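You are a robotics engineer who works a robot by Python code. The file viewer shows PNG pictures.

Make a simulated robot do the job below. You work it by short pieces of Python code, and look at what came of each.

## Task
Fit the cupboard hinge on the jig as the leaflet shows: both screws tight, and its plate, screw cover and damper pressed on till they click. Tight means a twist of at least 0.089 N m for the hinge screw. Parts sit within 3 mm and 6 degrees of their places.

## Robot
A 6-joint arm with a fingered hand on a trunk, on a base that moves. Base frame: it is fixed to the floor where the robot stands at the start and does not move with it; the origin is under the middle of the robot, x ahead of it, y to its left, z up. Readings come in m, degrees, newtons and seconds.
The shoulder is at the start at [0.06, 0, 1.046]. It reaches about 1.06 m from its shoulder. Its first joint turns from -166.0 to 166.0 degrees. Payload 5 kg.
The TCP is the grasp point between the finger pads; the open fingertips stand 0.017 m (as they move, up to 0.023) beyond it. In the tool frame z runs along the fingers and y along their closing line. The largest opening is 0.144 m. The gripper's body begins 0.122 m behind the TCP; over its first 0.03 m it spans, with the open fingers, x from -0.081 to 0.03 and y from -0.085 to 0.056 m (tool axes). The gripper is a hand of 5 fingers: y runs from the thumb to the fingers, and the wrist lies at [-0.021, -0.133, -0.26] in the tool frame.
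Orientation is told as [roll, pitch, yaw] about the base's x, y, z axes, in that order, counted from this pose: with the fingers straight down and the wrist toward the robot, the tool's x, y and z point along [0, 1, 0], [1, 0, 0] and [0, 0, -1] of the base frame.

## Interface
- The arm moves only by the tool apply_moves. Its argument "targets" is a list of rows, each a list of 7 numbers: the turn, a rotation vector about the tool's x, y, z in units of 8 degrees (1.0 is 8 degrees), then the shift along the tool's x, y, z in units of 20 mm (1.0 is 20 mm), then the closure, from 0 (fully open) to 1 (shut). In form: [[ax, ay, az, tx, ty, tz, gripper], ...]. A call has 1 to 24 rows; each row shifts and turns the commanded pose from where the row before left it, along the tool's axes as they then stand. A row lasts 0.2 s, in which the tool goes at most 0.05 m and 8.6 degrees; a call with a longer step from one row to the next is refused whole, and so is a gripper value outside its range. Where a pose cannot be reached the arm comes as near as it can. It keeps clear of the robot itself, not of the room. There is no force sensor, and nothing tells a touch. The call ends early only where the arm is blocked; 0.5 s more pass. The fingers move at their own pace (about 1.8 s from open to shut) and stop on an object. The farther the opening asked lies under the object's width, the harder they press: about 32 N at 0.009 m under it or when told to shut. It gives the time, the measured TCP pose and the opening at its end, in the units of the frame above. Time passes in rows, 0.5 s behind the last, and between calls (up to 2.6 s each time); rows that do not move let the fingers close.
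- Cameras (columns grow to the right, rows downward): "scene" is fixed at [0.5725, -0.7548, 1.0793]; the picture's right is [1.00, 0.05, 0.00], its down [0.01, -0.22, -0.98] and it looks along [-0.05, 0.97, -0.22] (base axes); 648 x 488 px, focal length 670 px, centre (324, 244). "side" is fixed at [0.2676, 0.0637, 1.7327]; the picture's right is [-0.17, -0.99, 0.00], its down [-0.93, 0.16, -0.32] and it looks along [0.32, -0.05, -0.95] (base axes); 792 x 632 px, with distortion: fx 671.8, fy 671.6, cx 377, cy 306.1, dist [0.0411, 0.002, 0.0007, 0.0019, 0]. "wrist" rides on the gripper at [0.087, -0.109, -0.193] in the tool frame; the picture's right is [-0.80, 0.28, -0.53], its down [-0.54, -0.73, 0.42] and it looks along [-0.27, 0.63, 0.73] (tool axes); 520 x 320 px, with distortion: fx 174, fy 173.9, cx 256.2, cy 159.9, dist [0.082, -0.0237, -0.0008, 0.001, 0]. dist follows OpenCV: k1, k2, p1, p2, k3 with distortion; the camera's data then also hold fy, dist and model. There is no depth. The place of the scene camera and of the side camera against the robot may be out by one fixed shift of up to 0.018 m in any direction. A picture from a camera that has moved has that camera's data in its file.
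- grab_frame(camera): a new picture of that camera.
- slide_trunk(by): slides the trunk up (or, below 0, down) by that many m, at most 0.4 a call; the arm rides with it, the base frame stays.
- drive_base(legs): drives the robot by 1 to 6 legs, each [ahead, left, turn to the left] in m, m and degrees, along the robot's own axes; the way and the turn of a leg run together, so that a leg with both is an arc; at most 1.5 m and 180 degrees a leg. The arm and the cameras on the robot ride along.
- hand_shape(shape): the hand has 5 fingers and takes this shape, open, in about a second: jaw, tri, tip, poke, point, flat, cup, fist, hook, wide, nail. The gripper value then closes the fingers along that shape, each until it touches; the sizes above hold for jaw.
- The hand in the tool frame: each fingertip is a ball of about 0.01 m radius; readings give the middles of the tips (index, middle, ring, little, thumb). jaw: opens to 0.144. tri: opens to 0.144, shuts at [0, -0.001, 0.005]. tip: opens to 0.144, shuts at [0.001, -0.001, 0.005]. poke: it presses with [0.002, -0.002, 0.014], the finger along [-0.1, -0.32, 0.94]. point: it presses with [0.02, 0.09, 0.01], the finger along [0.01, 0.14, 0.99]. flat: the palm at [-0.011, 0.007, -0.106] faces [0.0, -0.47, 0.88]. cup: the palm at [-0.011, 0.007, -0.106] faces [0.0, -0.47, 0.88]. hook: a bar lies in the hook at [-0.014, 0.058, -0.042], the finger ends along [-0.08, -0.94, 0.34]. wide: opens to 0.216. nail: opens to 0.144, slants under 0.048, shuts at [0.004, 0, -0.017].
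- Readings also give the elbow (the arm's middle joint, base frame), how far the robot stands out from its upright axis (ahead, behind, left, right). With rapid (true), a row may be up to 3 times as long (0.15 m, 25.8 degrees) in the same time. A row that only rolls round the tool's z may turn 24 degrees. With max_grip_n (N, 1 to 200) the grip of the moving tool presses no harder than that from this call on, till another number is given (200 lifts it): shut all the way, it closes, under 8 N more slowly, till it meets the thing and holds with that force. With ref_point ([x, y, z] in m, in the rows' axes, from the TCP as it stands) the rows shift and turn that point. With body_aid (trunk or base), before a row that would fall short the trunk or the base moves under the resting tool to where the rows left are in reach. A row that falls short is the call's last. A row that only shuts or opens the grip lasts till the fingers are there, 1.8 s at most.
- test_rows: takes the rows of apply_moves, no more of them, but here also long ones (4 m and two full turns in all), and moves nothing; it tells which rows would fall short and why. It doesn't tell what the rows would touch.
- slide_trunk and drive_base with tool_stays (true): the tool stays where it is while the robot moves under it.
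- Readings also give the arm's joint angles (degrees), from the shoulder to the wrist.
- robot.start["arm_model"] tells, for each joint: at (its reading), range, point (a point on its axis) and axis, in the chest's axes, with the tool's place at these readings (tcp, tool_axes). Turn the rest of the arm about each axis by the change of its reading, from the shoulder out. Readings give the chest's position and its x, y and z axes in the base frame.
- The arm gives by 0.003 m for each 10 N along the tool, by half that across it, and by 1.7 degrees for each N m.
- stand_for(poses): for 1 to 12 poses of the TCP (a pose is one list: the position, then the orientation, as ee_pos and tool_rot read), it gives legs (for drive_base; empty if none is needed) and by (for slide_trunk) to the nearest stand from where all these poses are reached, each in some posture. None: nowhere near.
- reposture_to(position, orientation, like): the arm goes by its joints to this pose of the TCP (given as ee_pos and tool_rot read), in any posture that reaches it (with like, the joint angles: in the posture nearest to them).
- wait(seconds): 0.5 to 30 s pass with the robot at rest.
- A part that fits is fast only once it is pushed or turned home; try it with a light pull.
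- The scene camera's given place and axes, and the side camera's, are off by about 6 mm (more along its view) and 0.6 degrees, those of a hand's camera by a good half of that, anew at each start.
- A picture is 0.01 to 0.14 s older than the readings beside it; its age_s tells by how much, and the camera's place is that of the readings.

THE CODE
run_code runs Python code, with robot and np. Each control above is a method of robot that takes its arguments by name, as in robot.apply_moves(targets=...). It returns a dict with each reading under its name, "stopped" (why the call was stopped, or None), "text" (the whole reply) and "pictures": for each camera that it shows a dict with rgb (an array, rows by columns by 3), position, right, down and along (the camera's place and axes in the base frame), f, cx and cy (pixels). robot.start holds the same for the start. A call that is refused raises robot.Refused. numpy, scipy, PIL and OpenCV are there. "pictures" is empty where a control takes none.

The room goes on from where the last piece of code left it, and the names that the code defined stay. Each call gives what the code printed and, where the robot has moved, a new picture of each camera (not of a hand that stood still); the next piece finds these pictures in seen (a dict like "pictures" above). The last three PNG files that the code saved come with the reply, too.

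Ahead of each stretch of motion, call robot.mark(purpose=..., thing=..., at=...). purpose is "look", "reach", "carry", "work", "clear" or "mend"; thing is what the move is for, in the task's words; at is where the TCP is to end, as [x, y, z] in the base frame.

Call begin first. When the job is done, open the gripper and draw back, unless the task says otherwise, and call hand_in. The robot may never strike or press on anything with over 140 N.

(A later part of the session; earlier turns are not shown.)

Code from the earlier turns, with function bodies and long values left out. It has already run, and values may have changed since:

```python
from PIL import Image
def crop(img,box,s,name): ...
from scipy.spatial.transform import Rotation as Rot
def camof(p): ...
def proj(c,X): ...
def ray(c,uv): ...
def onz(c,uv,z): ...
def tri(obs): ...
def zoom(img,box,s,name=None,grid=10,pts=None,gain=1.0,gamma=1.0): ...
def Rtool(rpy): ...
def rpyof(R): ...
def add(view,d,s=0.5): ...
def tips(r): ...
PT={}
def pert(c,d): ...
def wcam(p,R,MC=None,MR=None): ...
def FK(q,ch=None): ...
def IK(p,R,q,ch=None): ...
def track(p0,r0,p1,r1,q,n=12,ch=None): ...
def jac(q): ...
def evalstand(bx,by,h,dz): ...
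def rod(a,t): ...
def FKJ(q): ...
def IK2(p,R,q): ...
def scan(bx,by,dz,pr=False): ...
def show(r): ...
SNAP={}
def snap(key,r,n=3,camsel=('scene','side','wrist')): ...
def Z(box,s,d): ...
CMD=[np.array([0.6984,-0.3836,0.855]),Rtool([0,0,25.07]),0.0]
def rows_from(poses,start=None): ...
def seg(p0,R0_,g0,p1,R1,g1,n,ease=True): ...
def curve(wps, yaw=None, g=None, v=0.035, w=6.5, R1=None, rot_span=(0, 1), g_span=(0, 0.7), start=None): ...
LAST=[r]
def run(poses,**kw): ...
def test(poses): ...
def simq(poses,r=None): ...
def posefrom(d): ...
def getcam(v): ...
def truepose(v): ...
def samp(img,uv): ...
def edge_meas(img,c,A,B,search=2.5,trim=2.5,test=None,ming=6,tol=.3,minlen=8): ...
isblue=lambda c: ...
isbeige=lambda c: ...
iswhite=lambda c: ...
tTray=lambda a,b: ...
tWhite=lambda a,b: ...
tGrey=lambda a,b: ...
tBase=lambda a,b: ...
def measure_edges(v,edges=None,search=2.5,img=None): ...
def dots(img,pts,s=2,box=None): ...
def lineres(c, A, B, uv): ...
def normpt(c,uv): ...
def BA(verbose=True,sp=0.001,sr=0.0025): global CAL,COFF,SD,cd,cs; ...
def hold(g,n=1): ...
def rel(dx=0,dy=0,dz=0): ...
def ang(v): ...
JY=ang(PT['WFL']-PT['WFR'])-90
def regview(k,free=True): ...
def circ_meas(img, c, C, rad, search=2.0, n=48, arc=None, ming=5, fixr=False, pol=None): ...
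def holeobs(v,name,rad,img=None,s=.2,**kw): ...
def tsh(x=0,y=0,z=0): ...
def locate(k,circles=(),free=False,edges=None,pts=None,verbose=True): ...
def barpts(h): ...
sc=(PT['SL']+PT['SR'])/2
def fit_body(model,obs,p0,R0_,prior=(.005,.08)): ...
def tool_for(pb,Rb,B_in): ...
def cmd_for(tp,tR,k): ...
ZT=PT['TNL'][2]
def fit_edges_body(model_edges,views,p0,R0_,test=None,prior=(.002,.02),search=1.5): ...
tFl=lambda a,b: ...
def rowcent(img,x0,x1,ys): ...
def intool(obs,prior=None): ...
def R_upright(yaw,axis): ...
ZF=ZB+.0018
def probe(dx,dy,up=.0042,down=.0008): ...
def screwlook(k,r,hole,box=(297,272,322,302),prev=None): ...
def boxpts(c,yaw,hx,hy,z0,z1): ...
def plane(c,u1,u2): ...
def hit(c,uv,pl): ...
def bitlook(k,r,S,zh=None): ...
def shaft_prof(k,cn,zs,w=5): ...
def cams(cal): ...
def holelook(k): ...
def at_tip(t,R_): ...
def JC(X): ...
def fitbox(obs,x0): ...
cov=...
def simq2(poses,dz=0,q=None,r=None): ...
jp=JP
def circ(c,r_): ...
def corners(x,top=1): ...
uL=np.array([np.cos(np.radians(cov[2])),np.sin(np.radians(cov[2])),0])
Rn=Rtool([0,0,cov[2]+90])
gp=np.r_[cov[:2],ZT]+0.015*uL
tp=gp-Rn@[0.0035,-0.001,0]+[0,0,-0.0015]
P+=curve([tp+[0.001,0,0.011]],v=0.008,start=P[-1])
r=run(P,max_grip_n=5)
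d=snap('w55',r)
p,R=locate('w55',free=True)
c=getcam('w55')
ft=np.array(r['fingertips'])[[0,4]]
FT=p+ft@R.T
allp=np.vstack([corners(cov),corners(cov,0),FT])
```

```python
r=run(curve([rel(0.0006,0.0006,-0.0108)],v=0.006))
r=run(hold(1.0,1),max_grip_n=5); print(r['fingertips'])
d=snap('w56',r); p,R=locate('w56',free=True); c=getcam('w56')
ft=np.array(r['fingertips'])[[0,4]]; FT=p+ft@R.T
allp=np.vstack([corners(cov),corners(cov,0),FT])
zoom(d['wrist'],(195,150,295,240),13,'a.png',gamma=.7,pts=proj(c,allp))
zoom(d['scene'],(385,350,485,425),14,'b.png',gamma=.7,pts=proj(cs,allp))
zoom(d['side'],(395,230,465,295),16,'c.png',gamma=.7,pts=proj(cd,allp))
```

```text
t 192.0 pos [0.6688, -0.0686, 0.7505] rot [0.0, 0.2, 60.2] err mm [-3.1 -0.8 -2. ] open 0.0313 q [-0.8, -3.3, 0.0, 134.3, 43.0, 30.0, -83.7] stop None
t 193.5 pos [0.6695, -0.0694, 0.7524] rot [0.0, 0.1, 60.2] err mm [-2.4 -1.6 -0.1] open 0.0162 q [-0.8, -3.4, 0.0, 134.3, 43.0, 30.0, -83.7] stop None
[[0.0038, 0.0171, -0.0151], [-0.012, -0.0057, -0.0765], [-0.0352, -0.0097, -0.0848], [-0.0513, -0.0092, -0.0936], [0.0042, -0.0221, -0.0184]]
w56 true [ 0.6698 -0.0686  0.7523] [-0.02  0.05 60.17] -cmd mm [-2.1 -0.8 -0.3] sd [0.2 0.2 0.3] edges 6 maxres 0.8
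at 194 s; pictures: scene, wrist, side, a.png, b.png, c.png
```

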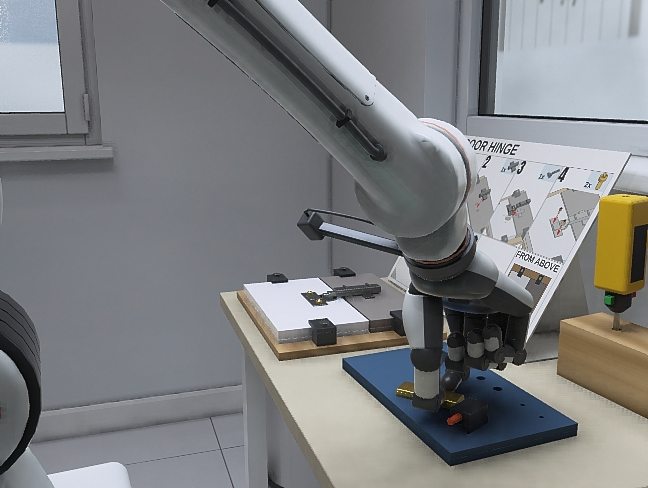

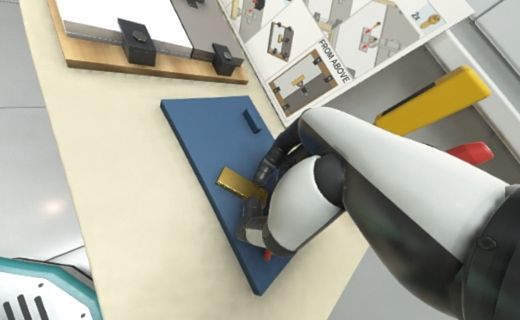

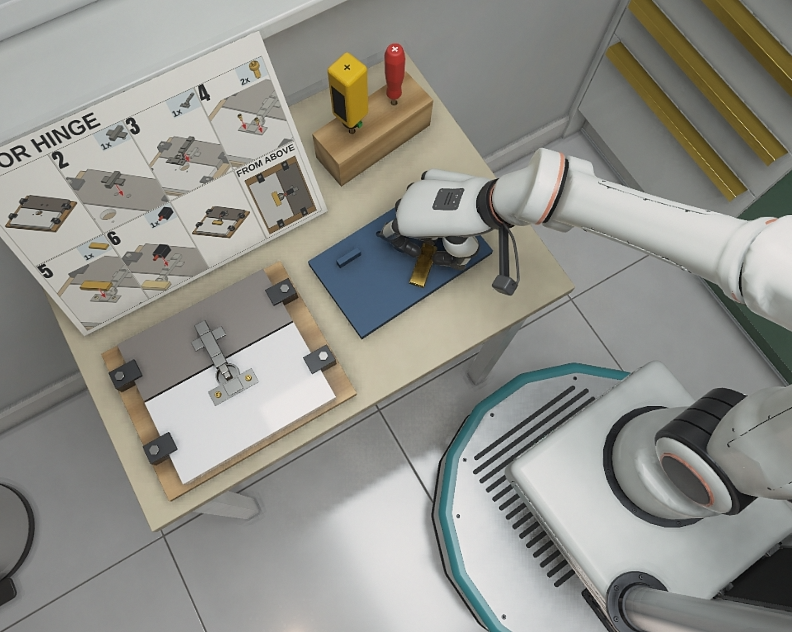

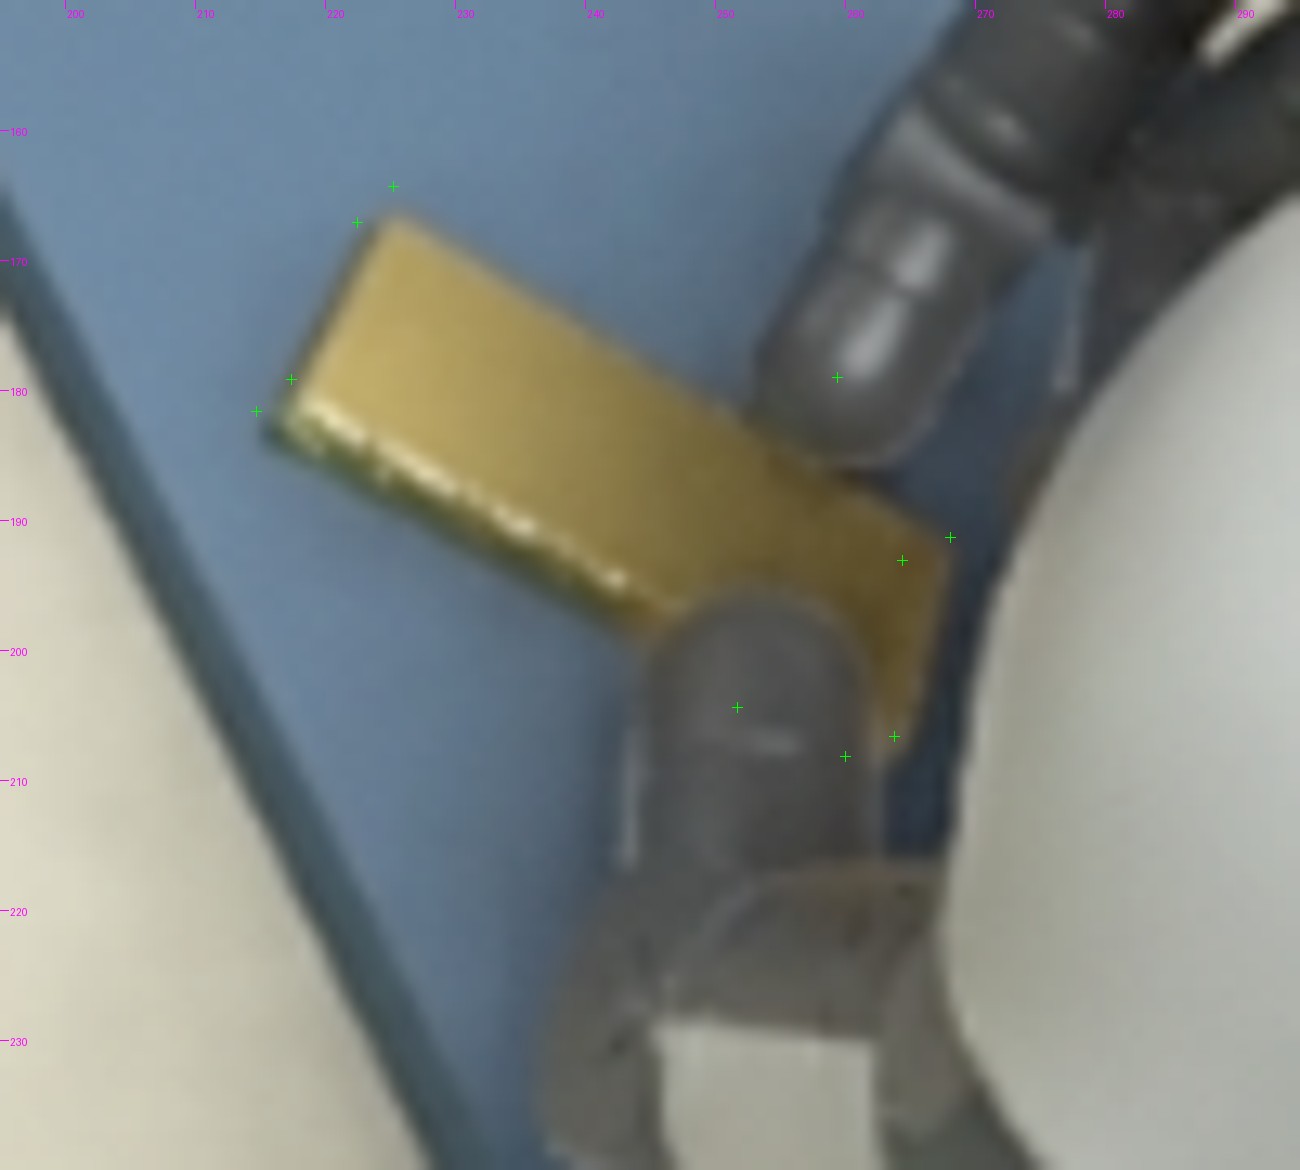

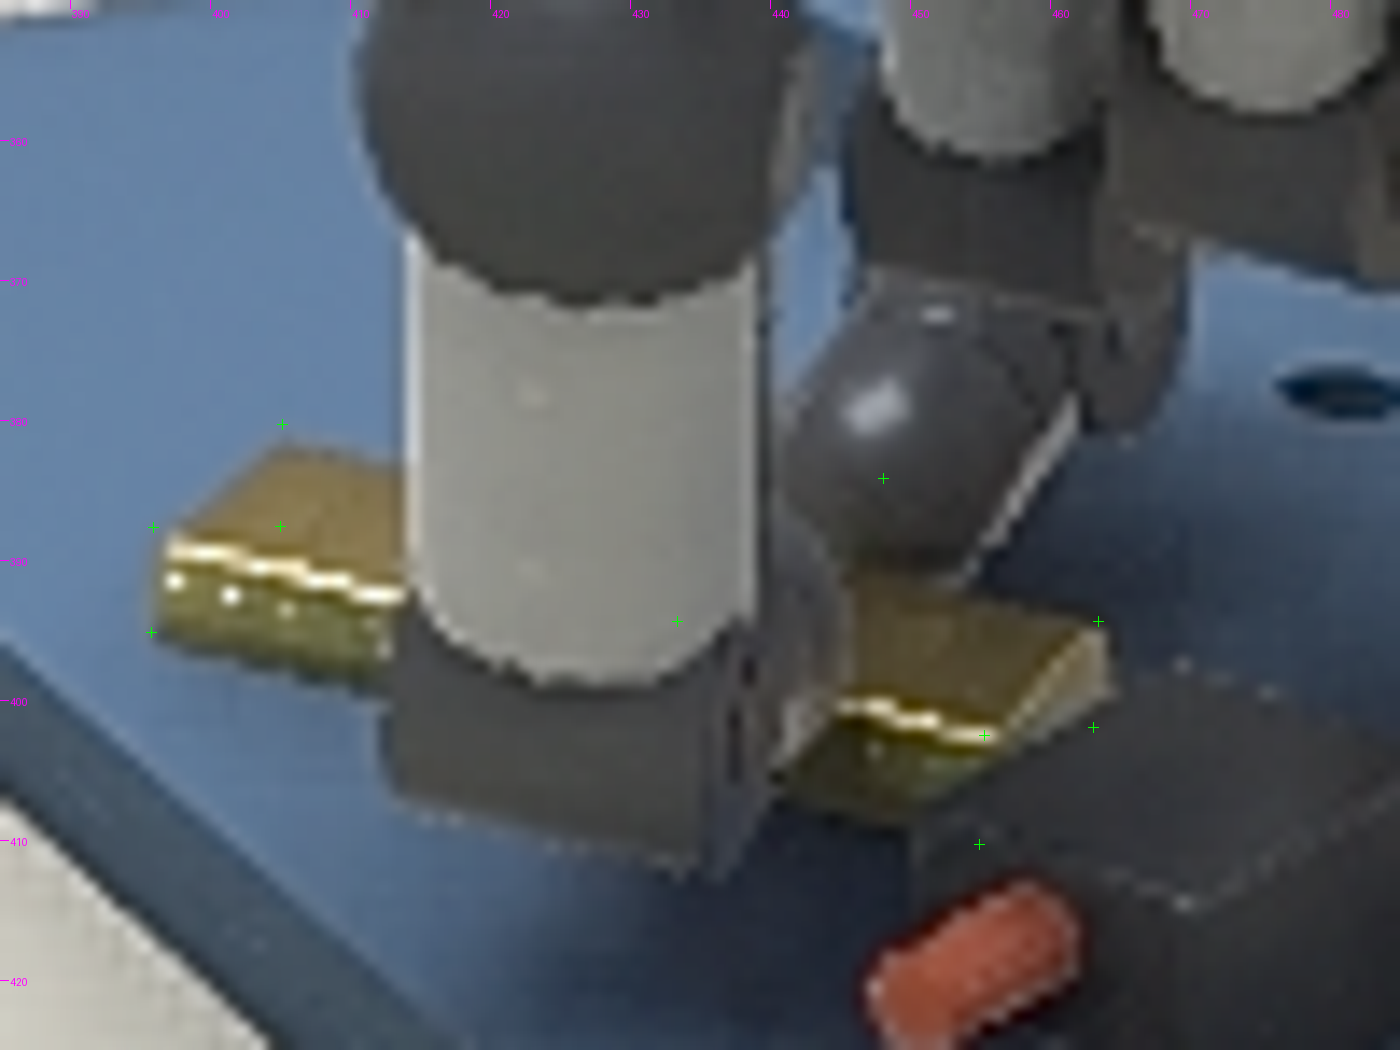

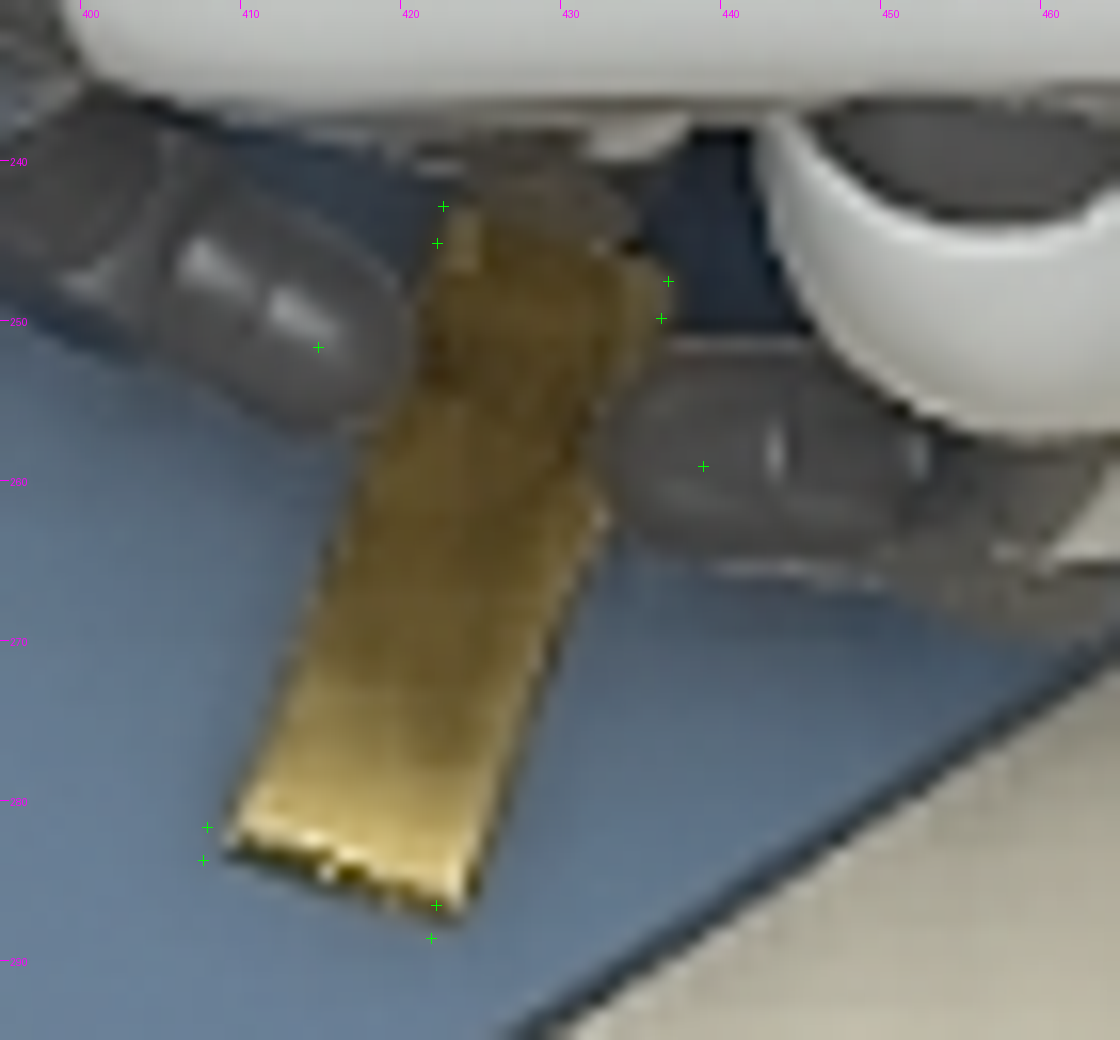

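```python
robot.mark(purpose="carry",thing="screw cover",at=[0.515,0.228,0.785])
p0=CMD[0].copy(); r=run([(p0+[0,0,z],CMD[1],1.0) for z in (.001,.002,.0035,.0055,.008,.012)]); print(r['fingertips'])
d=snap('w57',r); p,R=locate('w57',free=True); c=getcam('w57')
ft=np.array(r['fingertips'])[[0,4]]; FT=p+ft@R.T
allp=np.vstack([corners(cov)+[0,0,.012],corners(cov,0)+[0,0,.012],FT])
zoom(d['wrist'],(195,150,295,240),13,'a.png',gamma=.7,pts=proj(c,allp))
zoom(d['scene'],(385,340,485,415),14,'b.png',gamma=.7,pts=proj(cs,allp))
zoom(d['side'],(395,230,465,295),16,'c.png',gamma=.7,pts=proj(cd,allp))
```

```text
t 195.1 pos [0.6694, -0.0663, 0.7635] rot [-0.1, 0.1, 60.2] err mm [-2.5  1.5 -1. ] open 0.0161 q [-0.8, -4.6, 0.0, 133.6, 39.7, 31.4, -80.9] stop None
[[0.0037, 0.0173, -0.0159], [-0.0118, -0.0047, -0.0804], [-0.0356, -0.0063, -0.0912], [-0.0521, -0.0083, -0.0992], [0.0042, -0.0221, -0.0184]]
w57 true [ 0.67   -0.068   0.7641] [-0.09  0.04 60.17] -cmd mm [-1.9 -0.2 -0.4] sd [0.2 0.2 0.3] edges 6 maxres 1.7
at 195 s; pictures: scene, wrist, side, a.png, b.png, c.png
```

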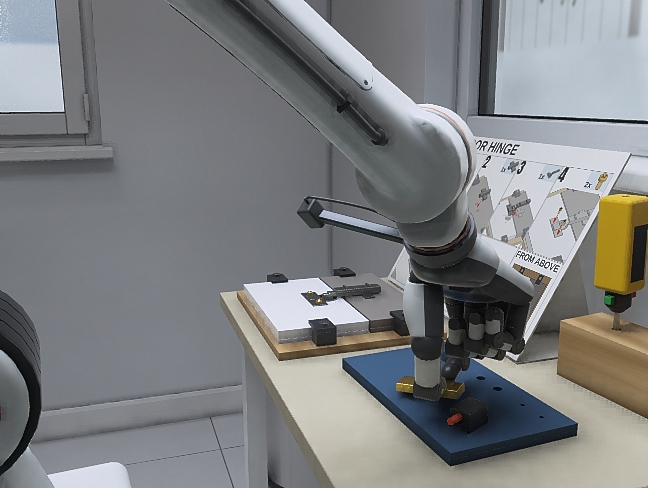

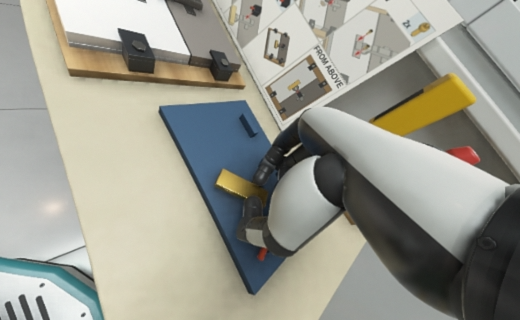

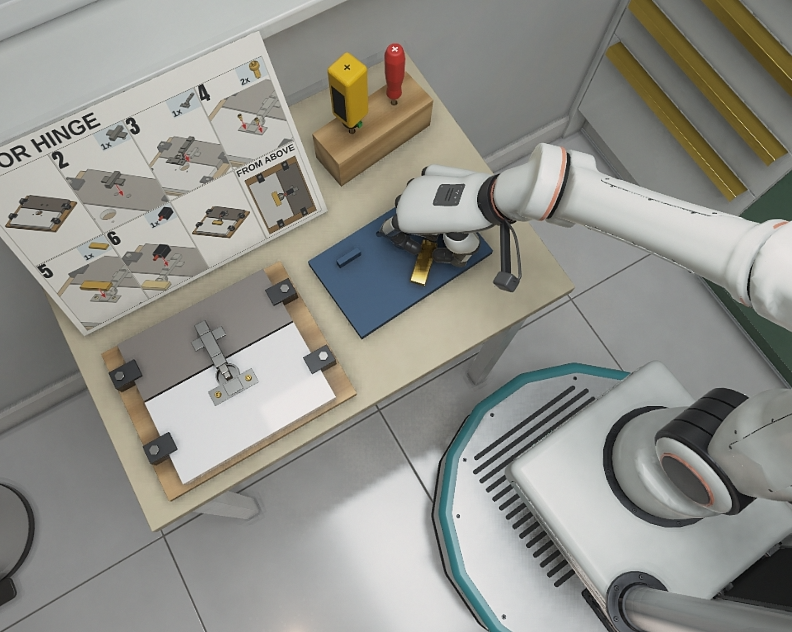

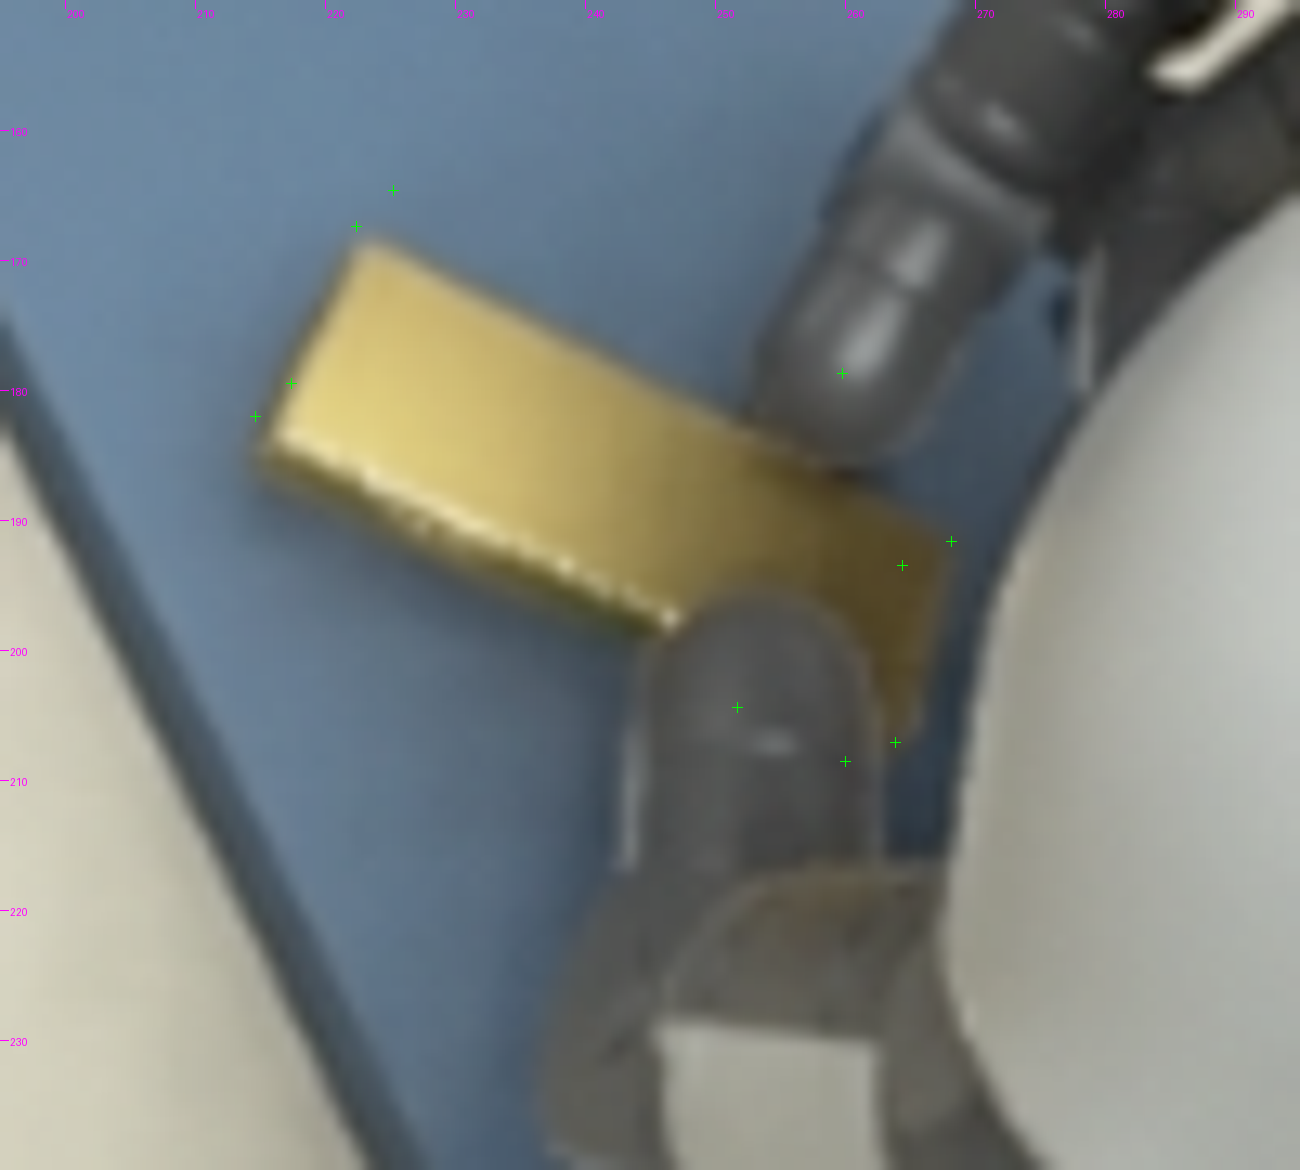

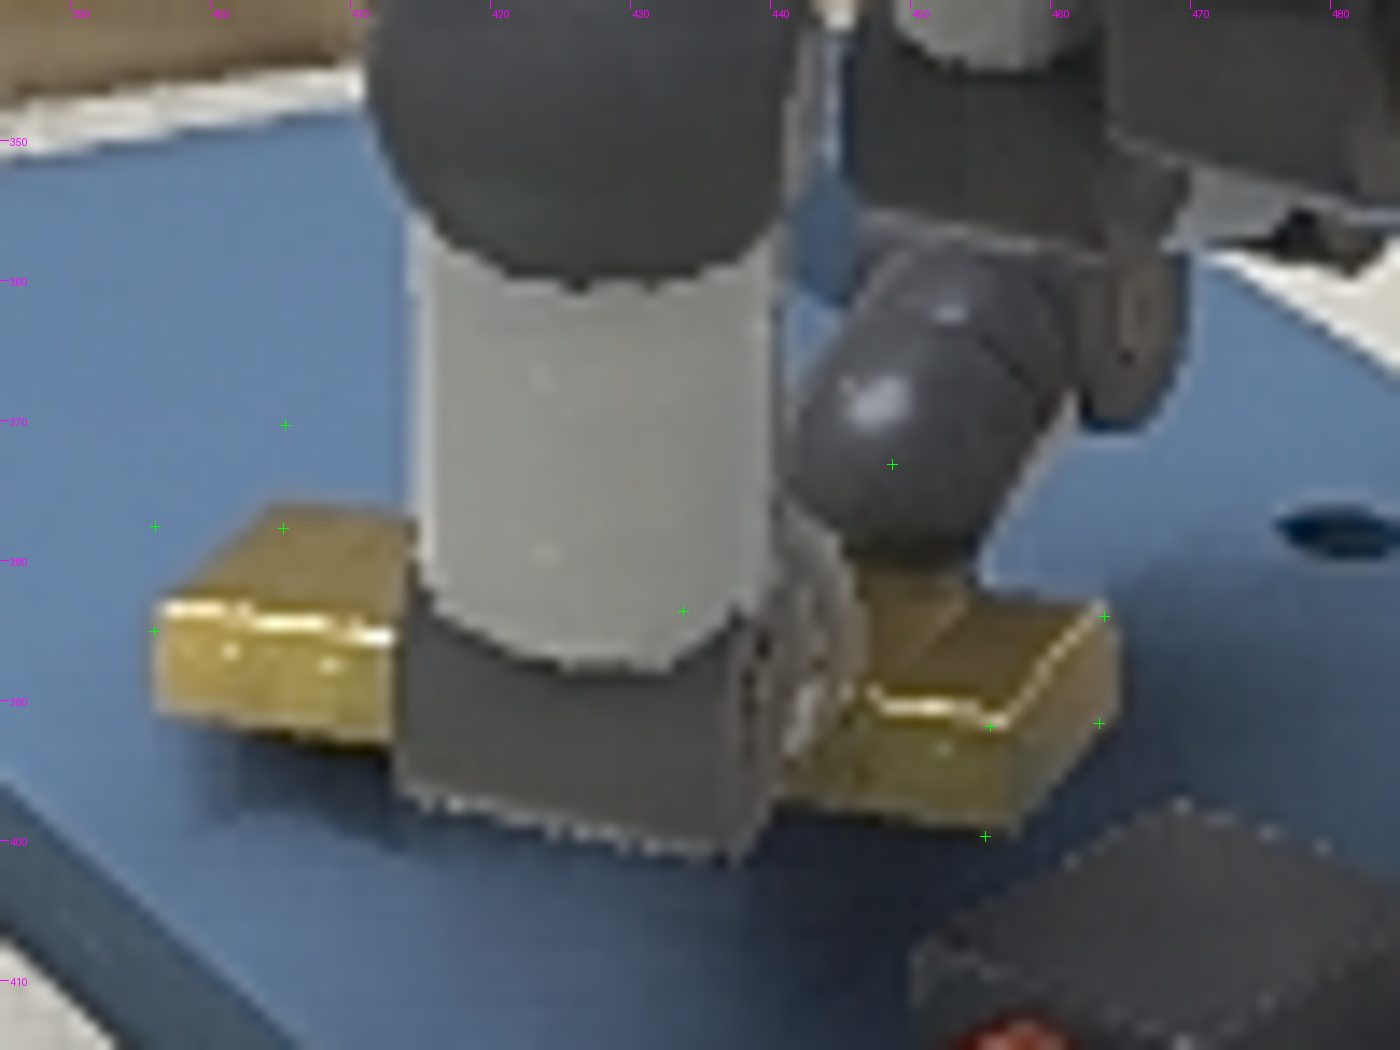

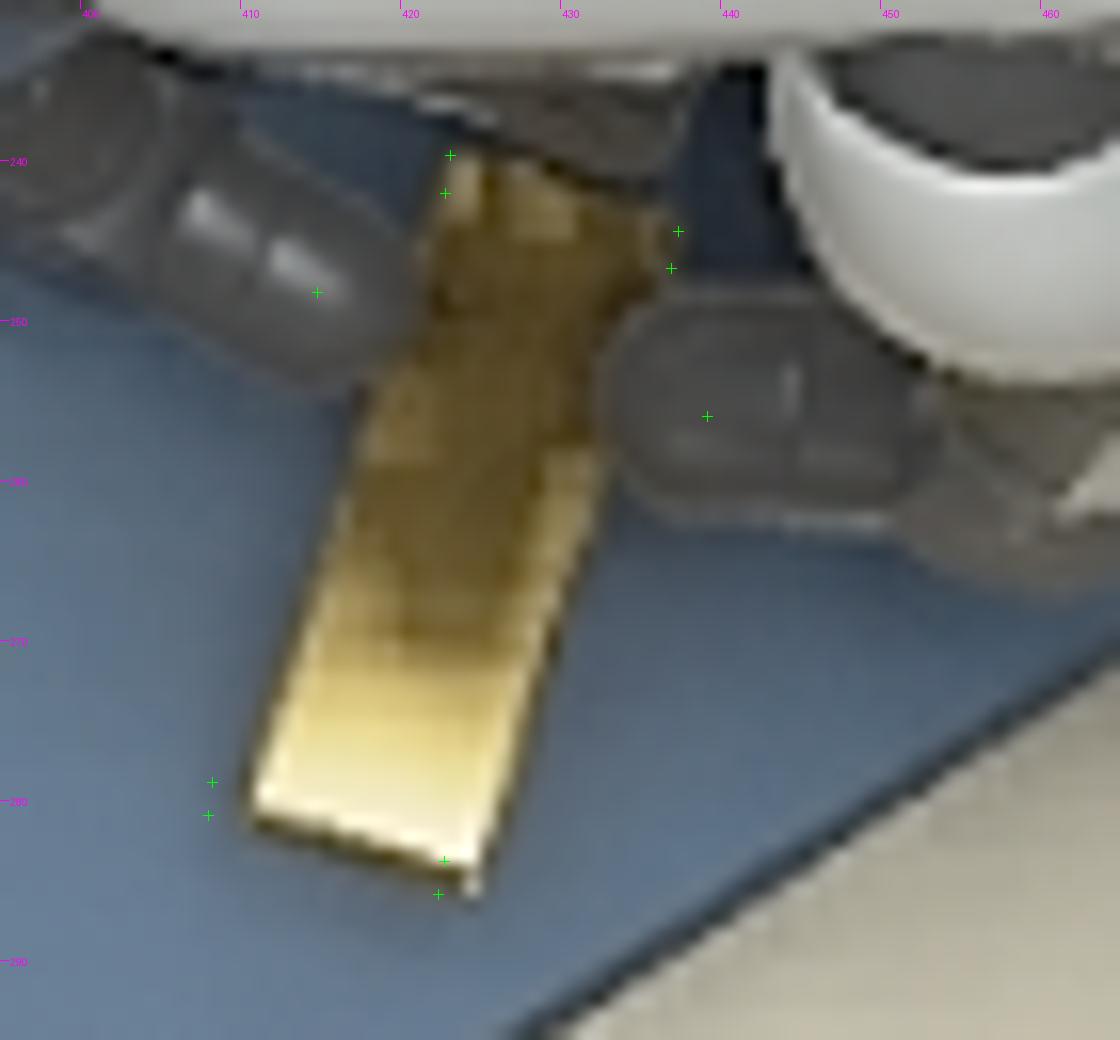

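```python
Lc,Wc,Hc=0.0694,0.0233,0.0089
CM={f"{'p' if a>0 else 'm'}{'p' if b>0 else 'm'}{'t' if z else 'b'}":np.array([a*Lc/2,b*Wc/2,z*Hc]) for a in(1,-1) for b in (1,-1) for z in (0,1)}
Rc0=Rot.from_euler('z',cov[2],degrees=True).as_matrix()
c=getcam('w57')
pb,Rb=fit_body(CM,[(cs,{'mpt':(404.6,375.4),'mmt':(396,382.8),'mmb':(396,390.8),'pmt':(456.8,391.3),'ppt':(464.2,382.5),'pmb':(457.4,399.6),'ppb':(465.2,390.8)}),
  (cd,{'mpt':(410.2,279.6),'mmt':(425.2,284.3),'ppt':(422.7,239.3),'mpb':(410.2,281.6)}),(c,{'mpt':(222.7,167.3),'mmt':(215.5,183),'ppt':(268.2,191.3),'mmb':(213.8,185.8)})],np.r_[cov[:2],ZT+.01],Rc0,prior=(.01,.2))
p,R=truepose('w57'); C_in=(R.T@(pb-p),R.T@Rb); print(C_in[0]*1e3, C_in[1].round(3))
im=Image.new('RGB',(1600,1300)); allp=np.array([pb+Rb@v for v in CM.values()]); d=SNAP['w57']
im.paste(zoom(d['wrist'],(205,160,280,215),10,gamma=.7,pts=proj(c,allp)),(0,0)); im.paste(zoom(d['side'],(400,232,445,290),10,gamma=.7,pts=proj(cd,allp)),(800,0)); im.paste(zoom(d['scene'],(385,365,480,410),15,gamma=.7,pts=proj(cs,allp)),(0,600)); im.save('a.png')
```

```text
body [ 0.6545 -0.0617  0.7639] [  0.83  -4.6  -27.06] sd [0.1 0.2 0.2] [0.8 0.4 0.3] max res 2.0
[16.6014 -2.2202  0.1481] [[-0.996  0.049  0.078]
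 [ 0.048  0.999 -0.019]
 [-0.079 -0.015 -0.997]]
at 195 s; pictures: a.png
```

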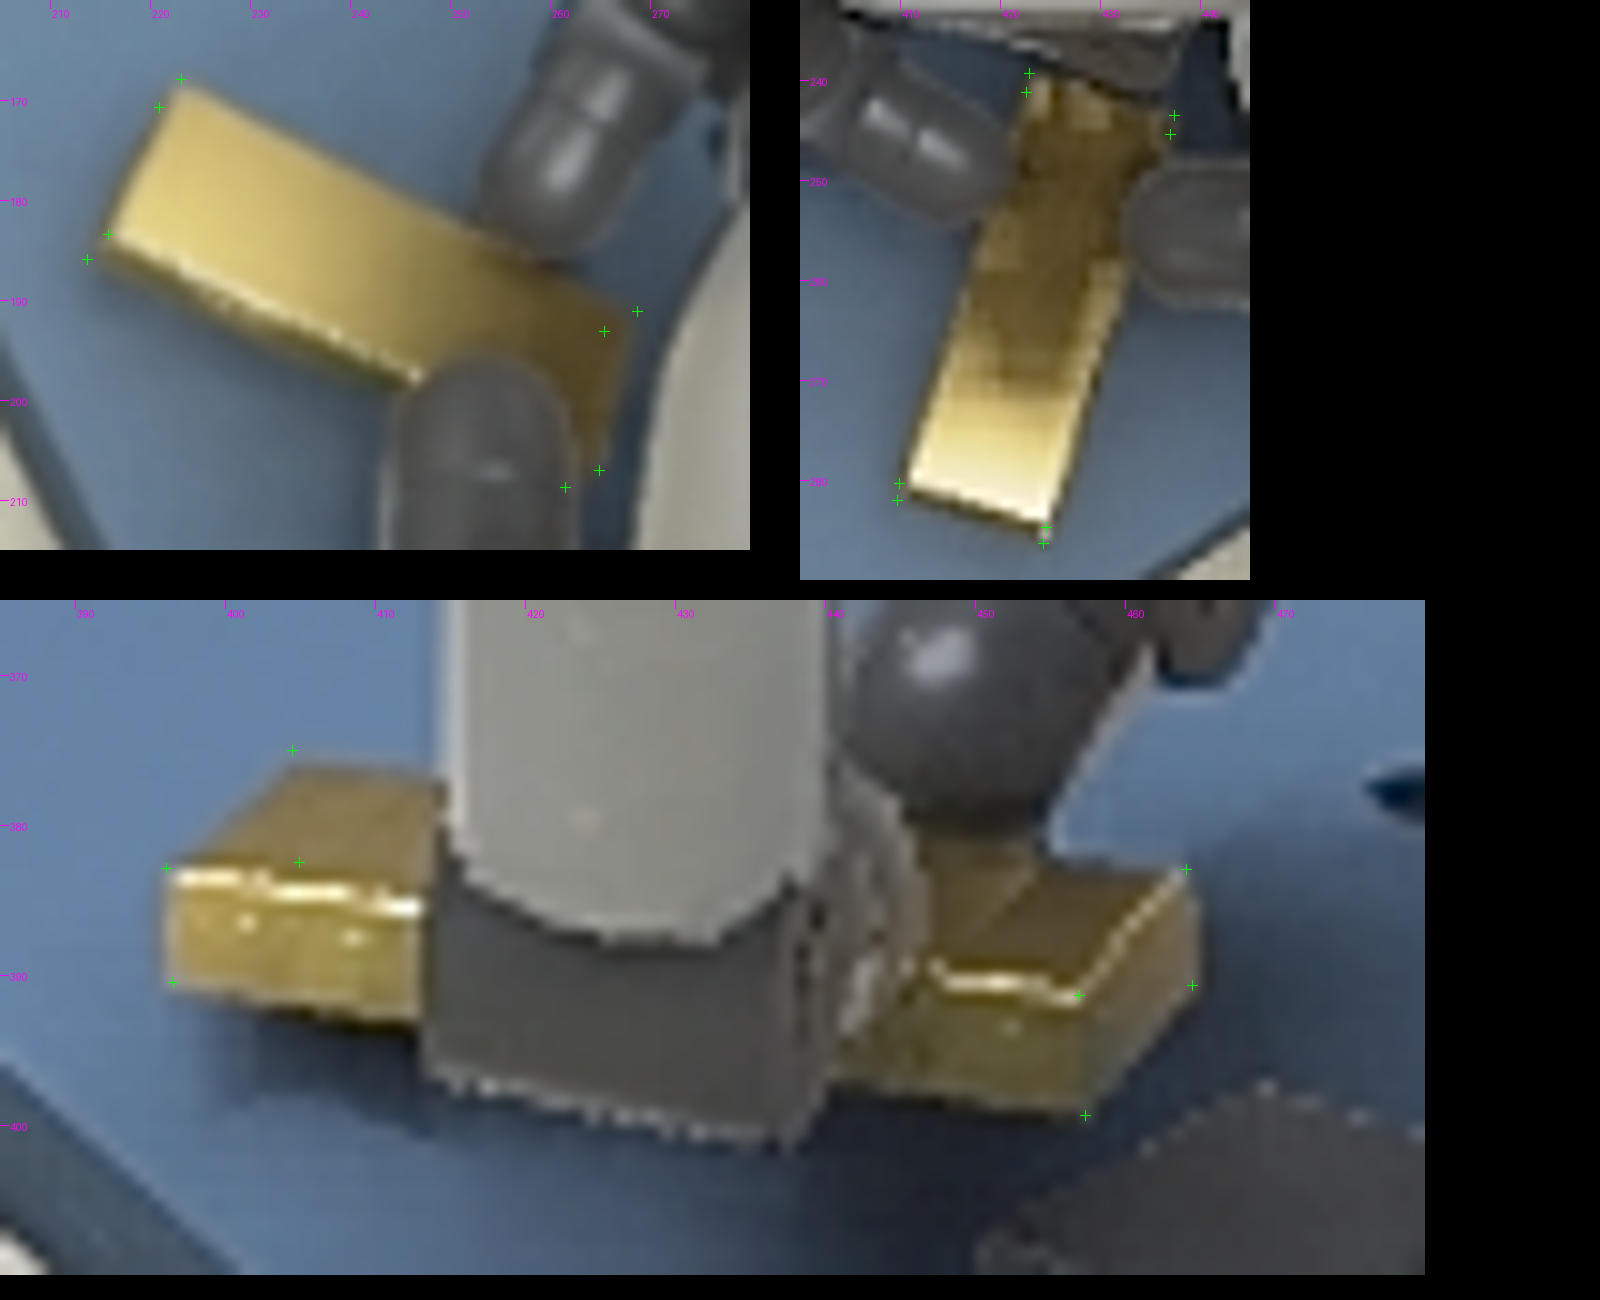

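```python
RcT=Rot.from_euler('z',JY-90,degrees=True).as_matrix()
tp_,tR_=tool_for(np.r_[sc[:2],ZF+0.012],RcT,C_in); print(tp_,rpyof(tR_))
tc=tp_+[0.0012,0,0.0004]
P=curve([rel(0,0,.05),[tc[0],tc[1],0.818],tc],R1=tR_,v=0.019,rot_span=(.1,.9)); print(len(P)); simq(P)
robot.mark(purpose="carry",thing="screw cover",at=list(np.round(tc,4)))
r=run(P); print(r['fingertips'])
d=snap('w58',r); p,R=locate('w58',free=True); c=getcam('w58')
pb,Rb=p+R@C_in[0],R@C_in[1]; allp=np.array([pb+Rb@v for v in CM.values()]+[PT[n] for n in ('fFL','fNL','fNR','fFR')]); print(JC(pb))
zoom(d['wrist'],(195,150,295,240),13,'a.png',gamma=.8,pts=proj(c,allp))
zoom(d['scene'],(280,260,360,320),18,'b.png',gamma=.7,pts=proj(cs,allp))
```

```text
[0.5155 0.2304 0.7835] [ 4.4706  1.0905 17.9008]
21
end q [-53.  17.   0. 104. -57.  52.  76.] minsv 0.047 max dq 16.5 e 0.0
t 199.8 pos [0.5142, 0.2305, 0.7843] rot [4.6, 1.0, 18.2] err mm [-2.5  0.1  0.4] open 0.0161 q [-53.3, 16.7, 0.0, 104.8, -57.0, 51.5, 76.5] stop None
[[0.0035, 0.0169, -0.0152], [-0.0118, -0.0047, -0.0804], [-0.0356, -0.0063, -0.0912], [-0.0521, -0.0083, -0.0992], [0.0042, -0.0221, -0.0184]]
w58 true [0.5146 0.2309 0.7829] [ 4.64  0.94 18.13] -cmd mm [-2.1  0.5 -1. ] sd [0.4 0.3 0.3] edges 5 maxres 1.4
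[-0.7388  0.8036 13.2272]
at 200 s; pictures: scene, wrist, side, a.png, b.png
```

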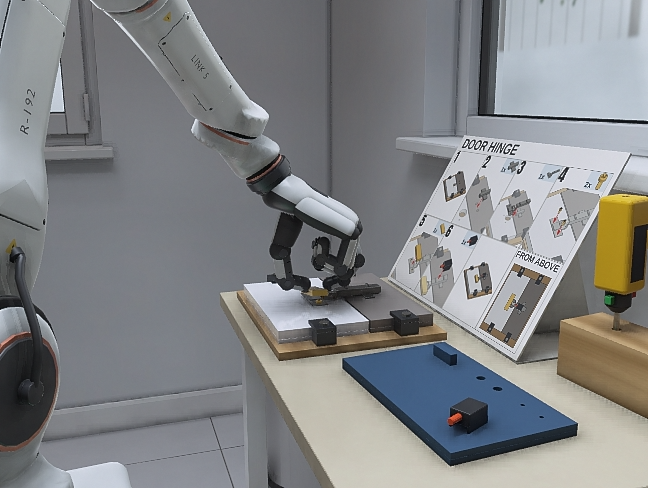

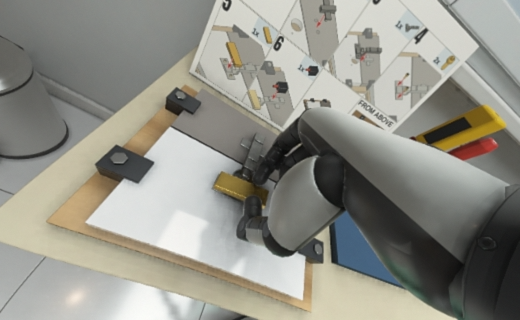

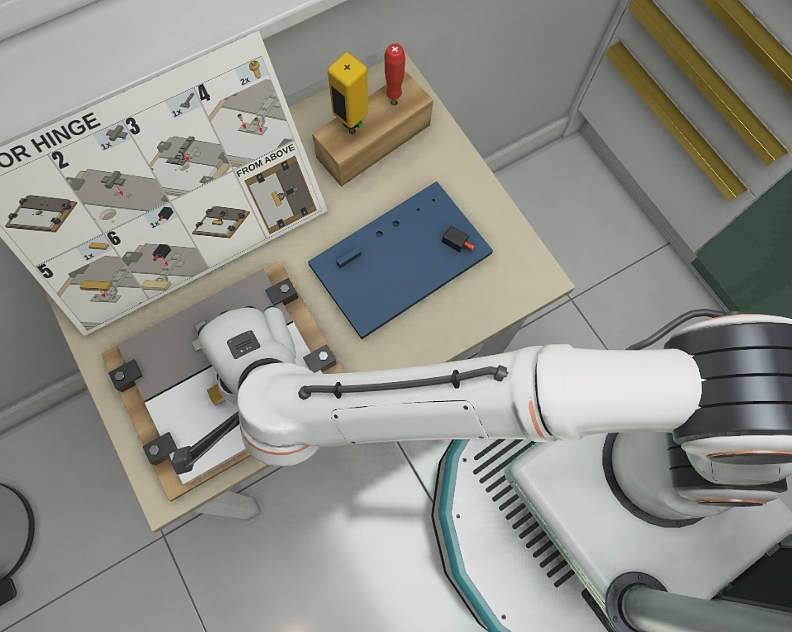

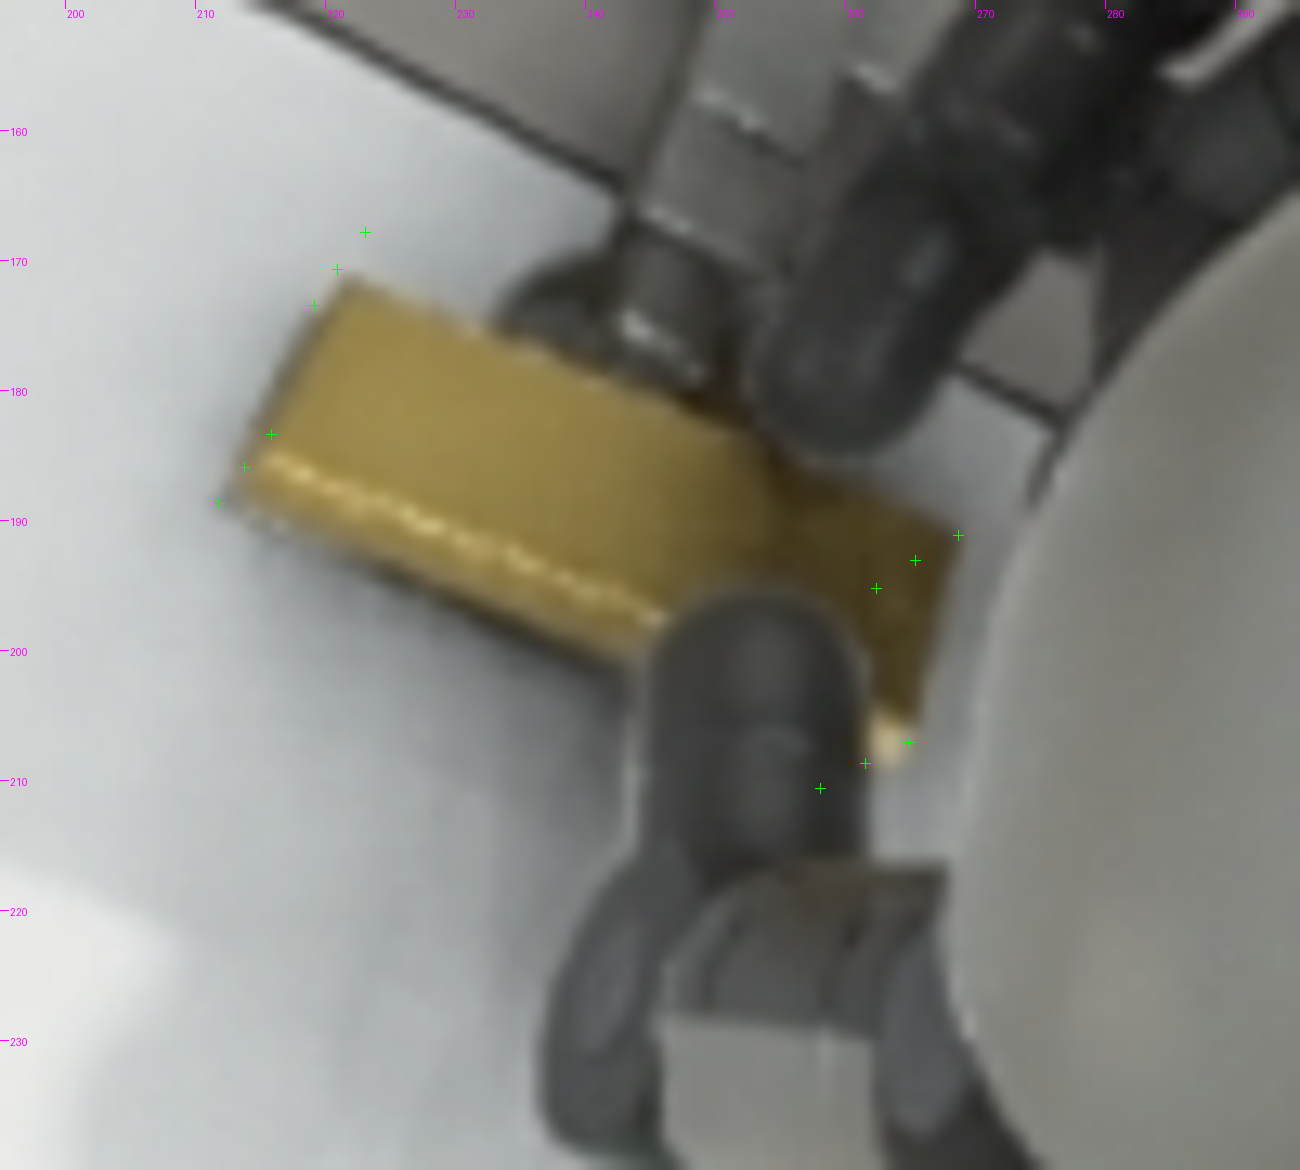

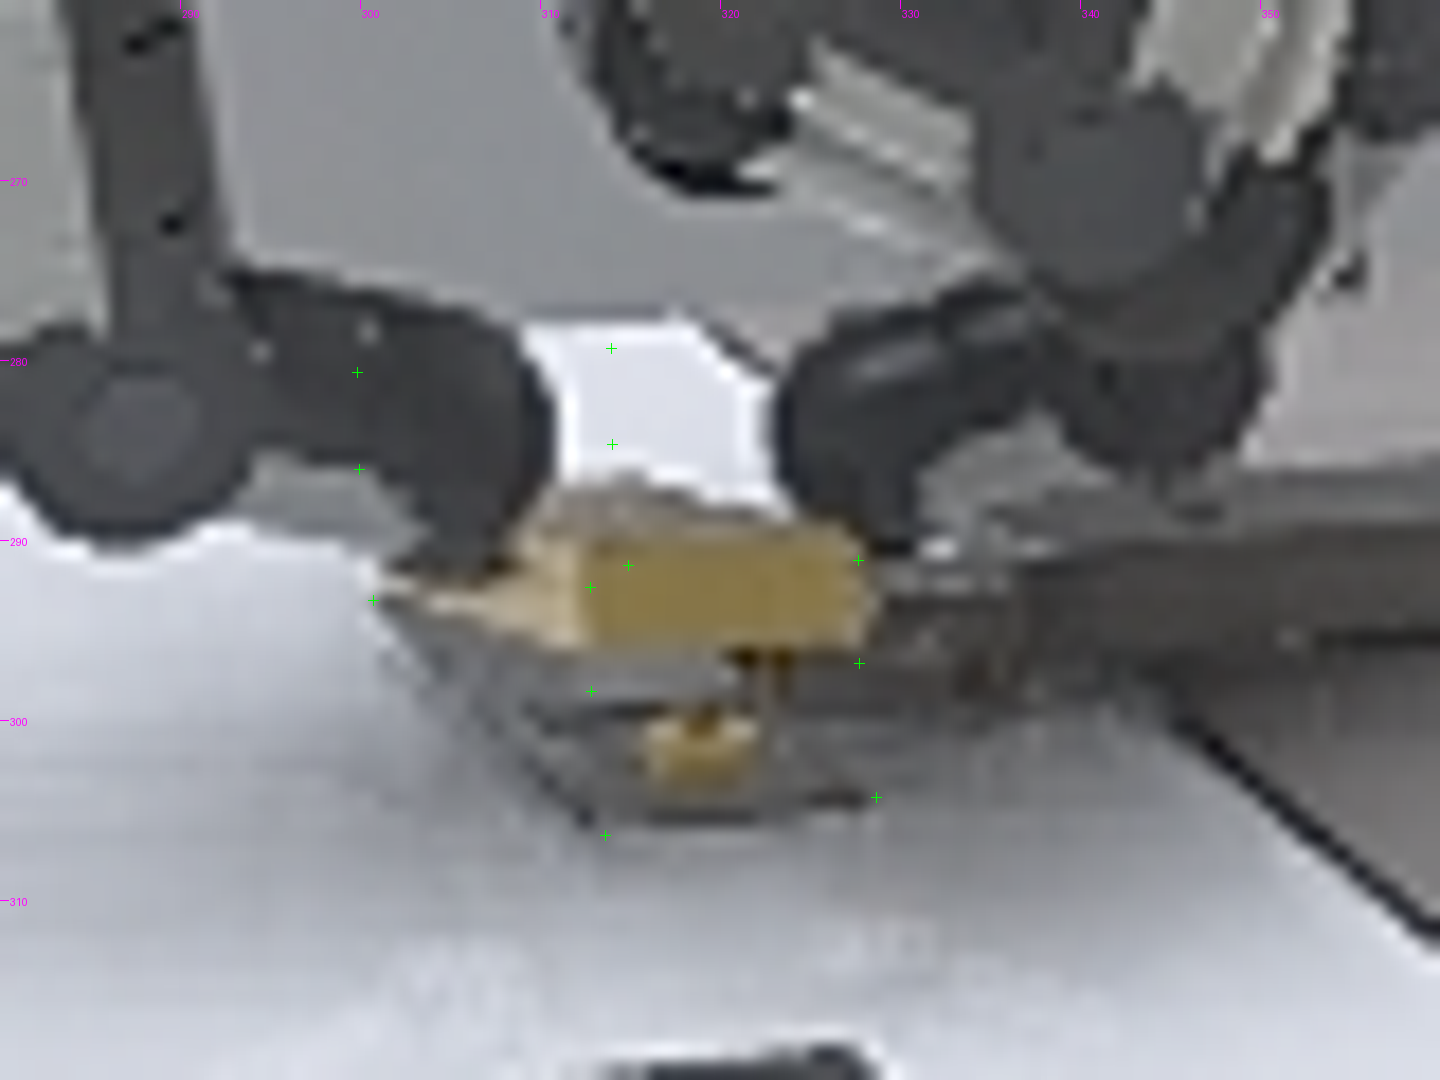

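```python
FL=np.array([jp(a,b,1.8) for a in(-12,12) for b in (-35,35)])
zoom(d['side'],(195,370,240,415),26,'a.png',gamma=.8,pts=proj(cd,FL))
zoom(d['scene'],(296,280,336,310),38,'b.png',gamma=.8,pts=proj(cs,FL))
zoom(d['wrist'],(205,162,275,215),21,'c.png',gamma=.8,pts=proj(c,FL))
```

```text
at 200 s; pictures: a.png, b.png, c.png
```

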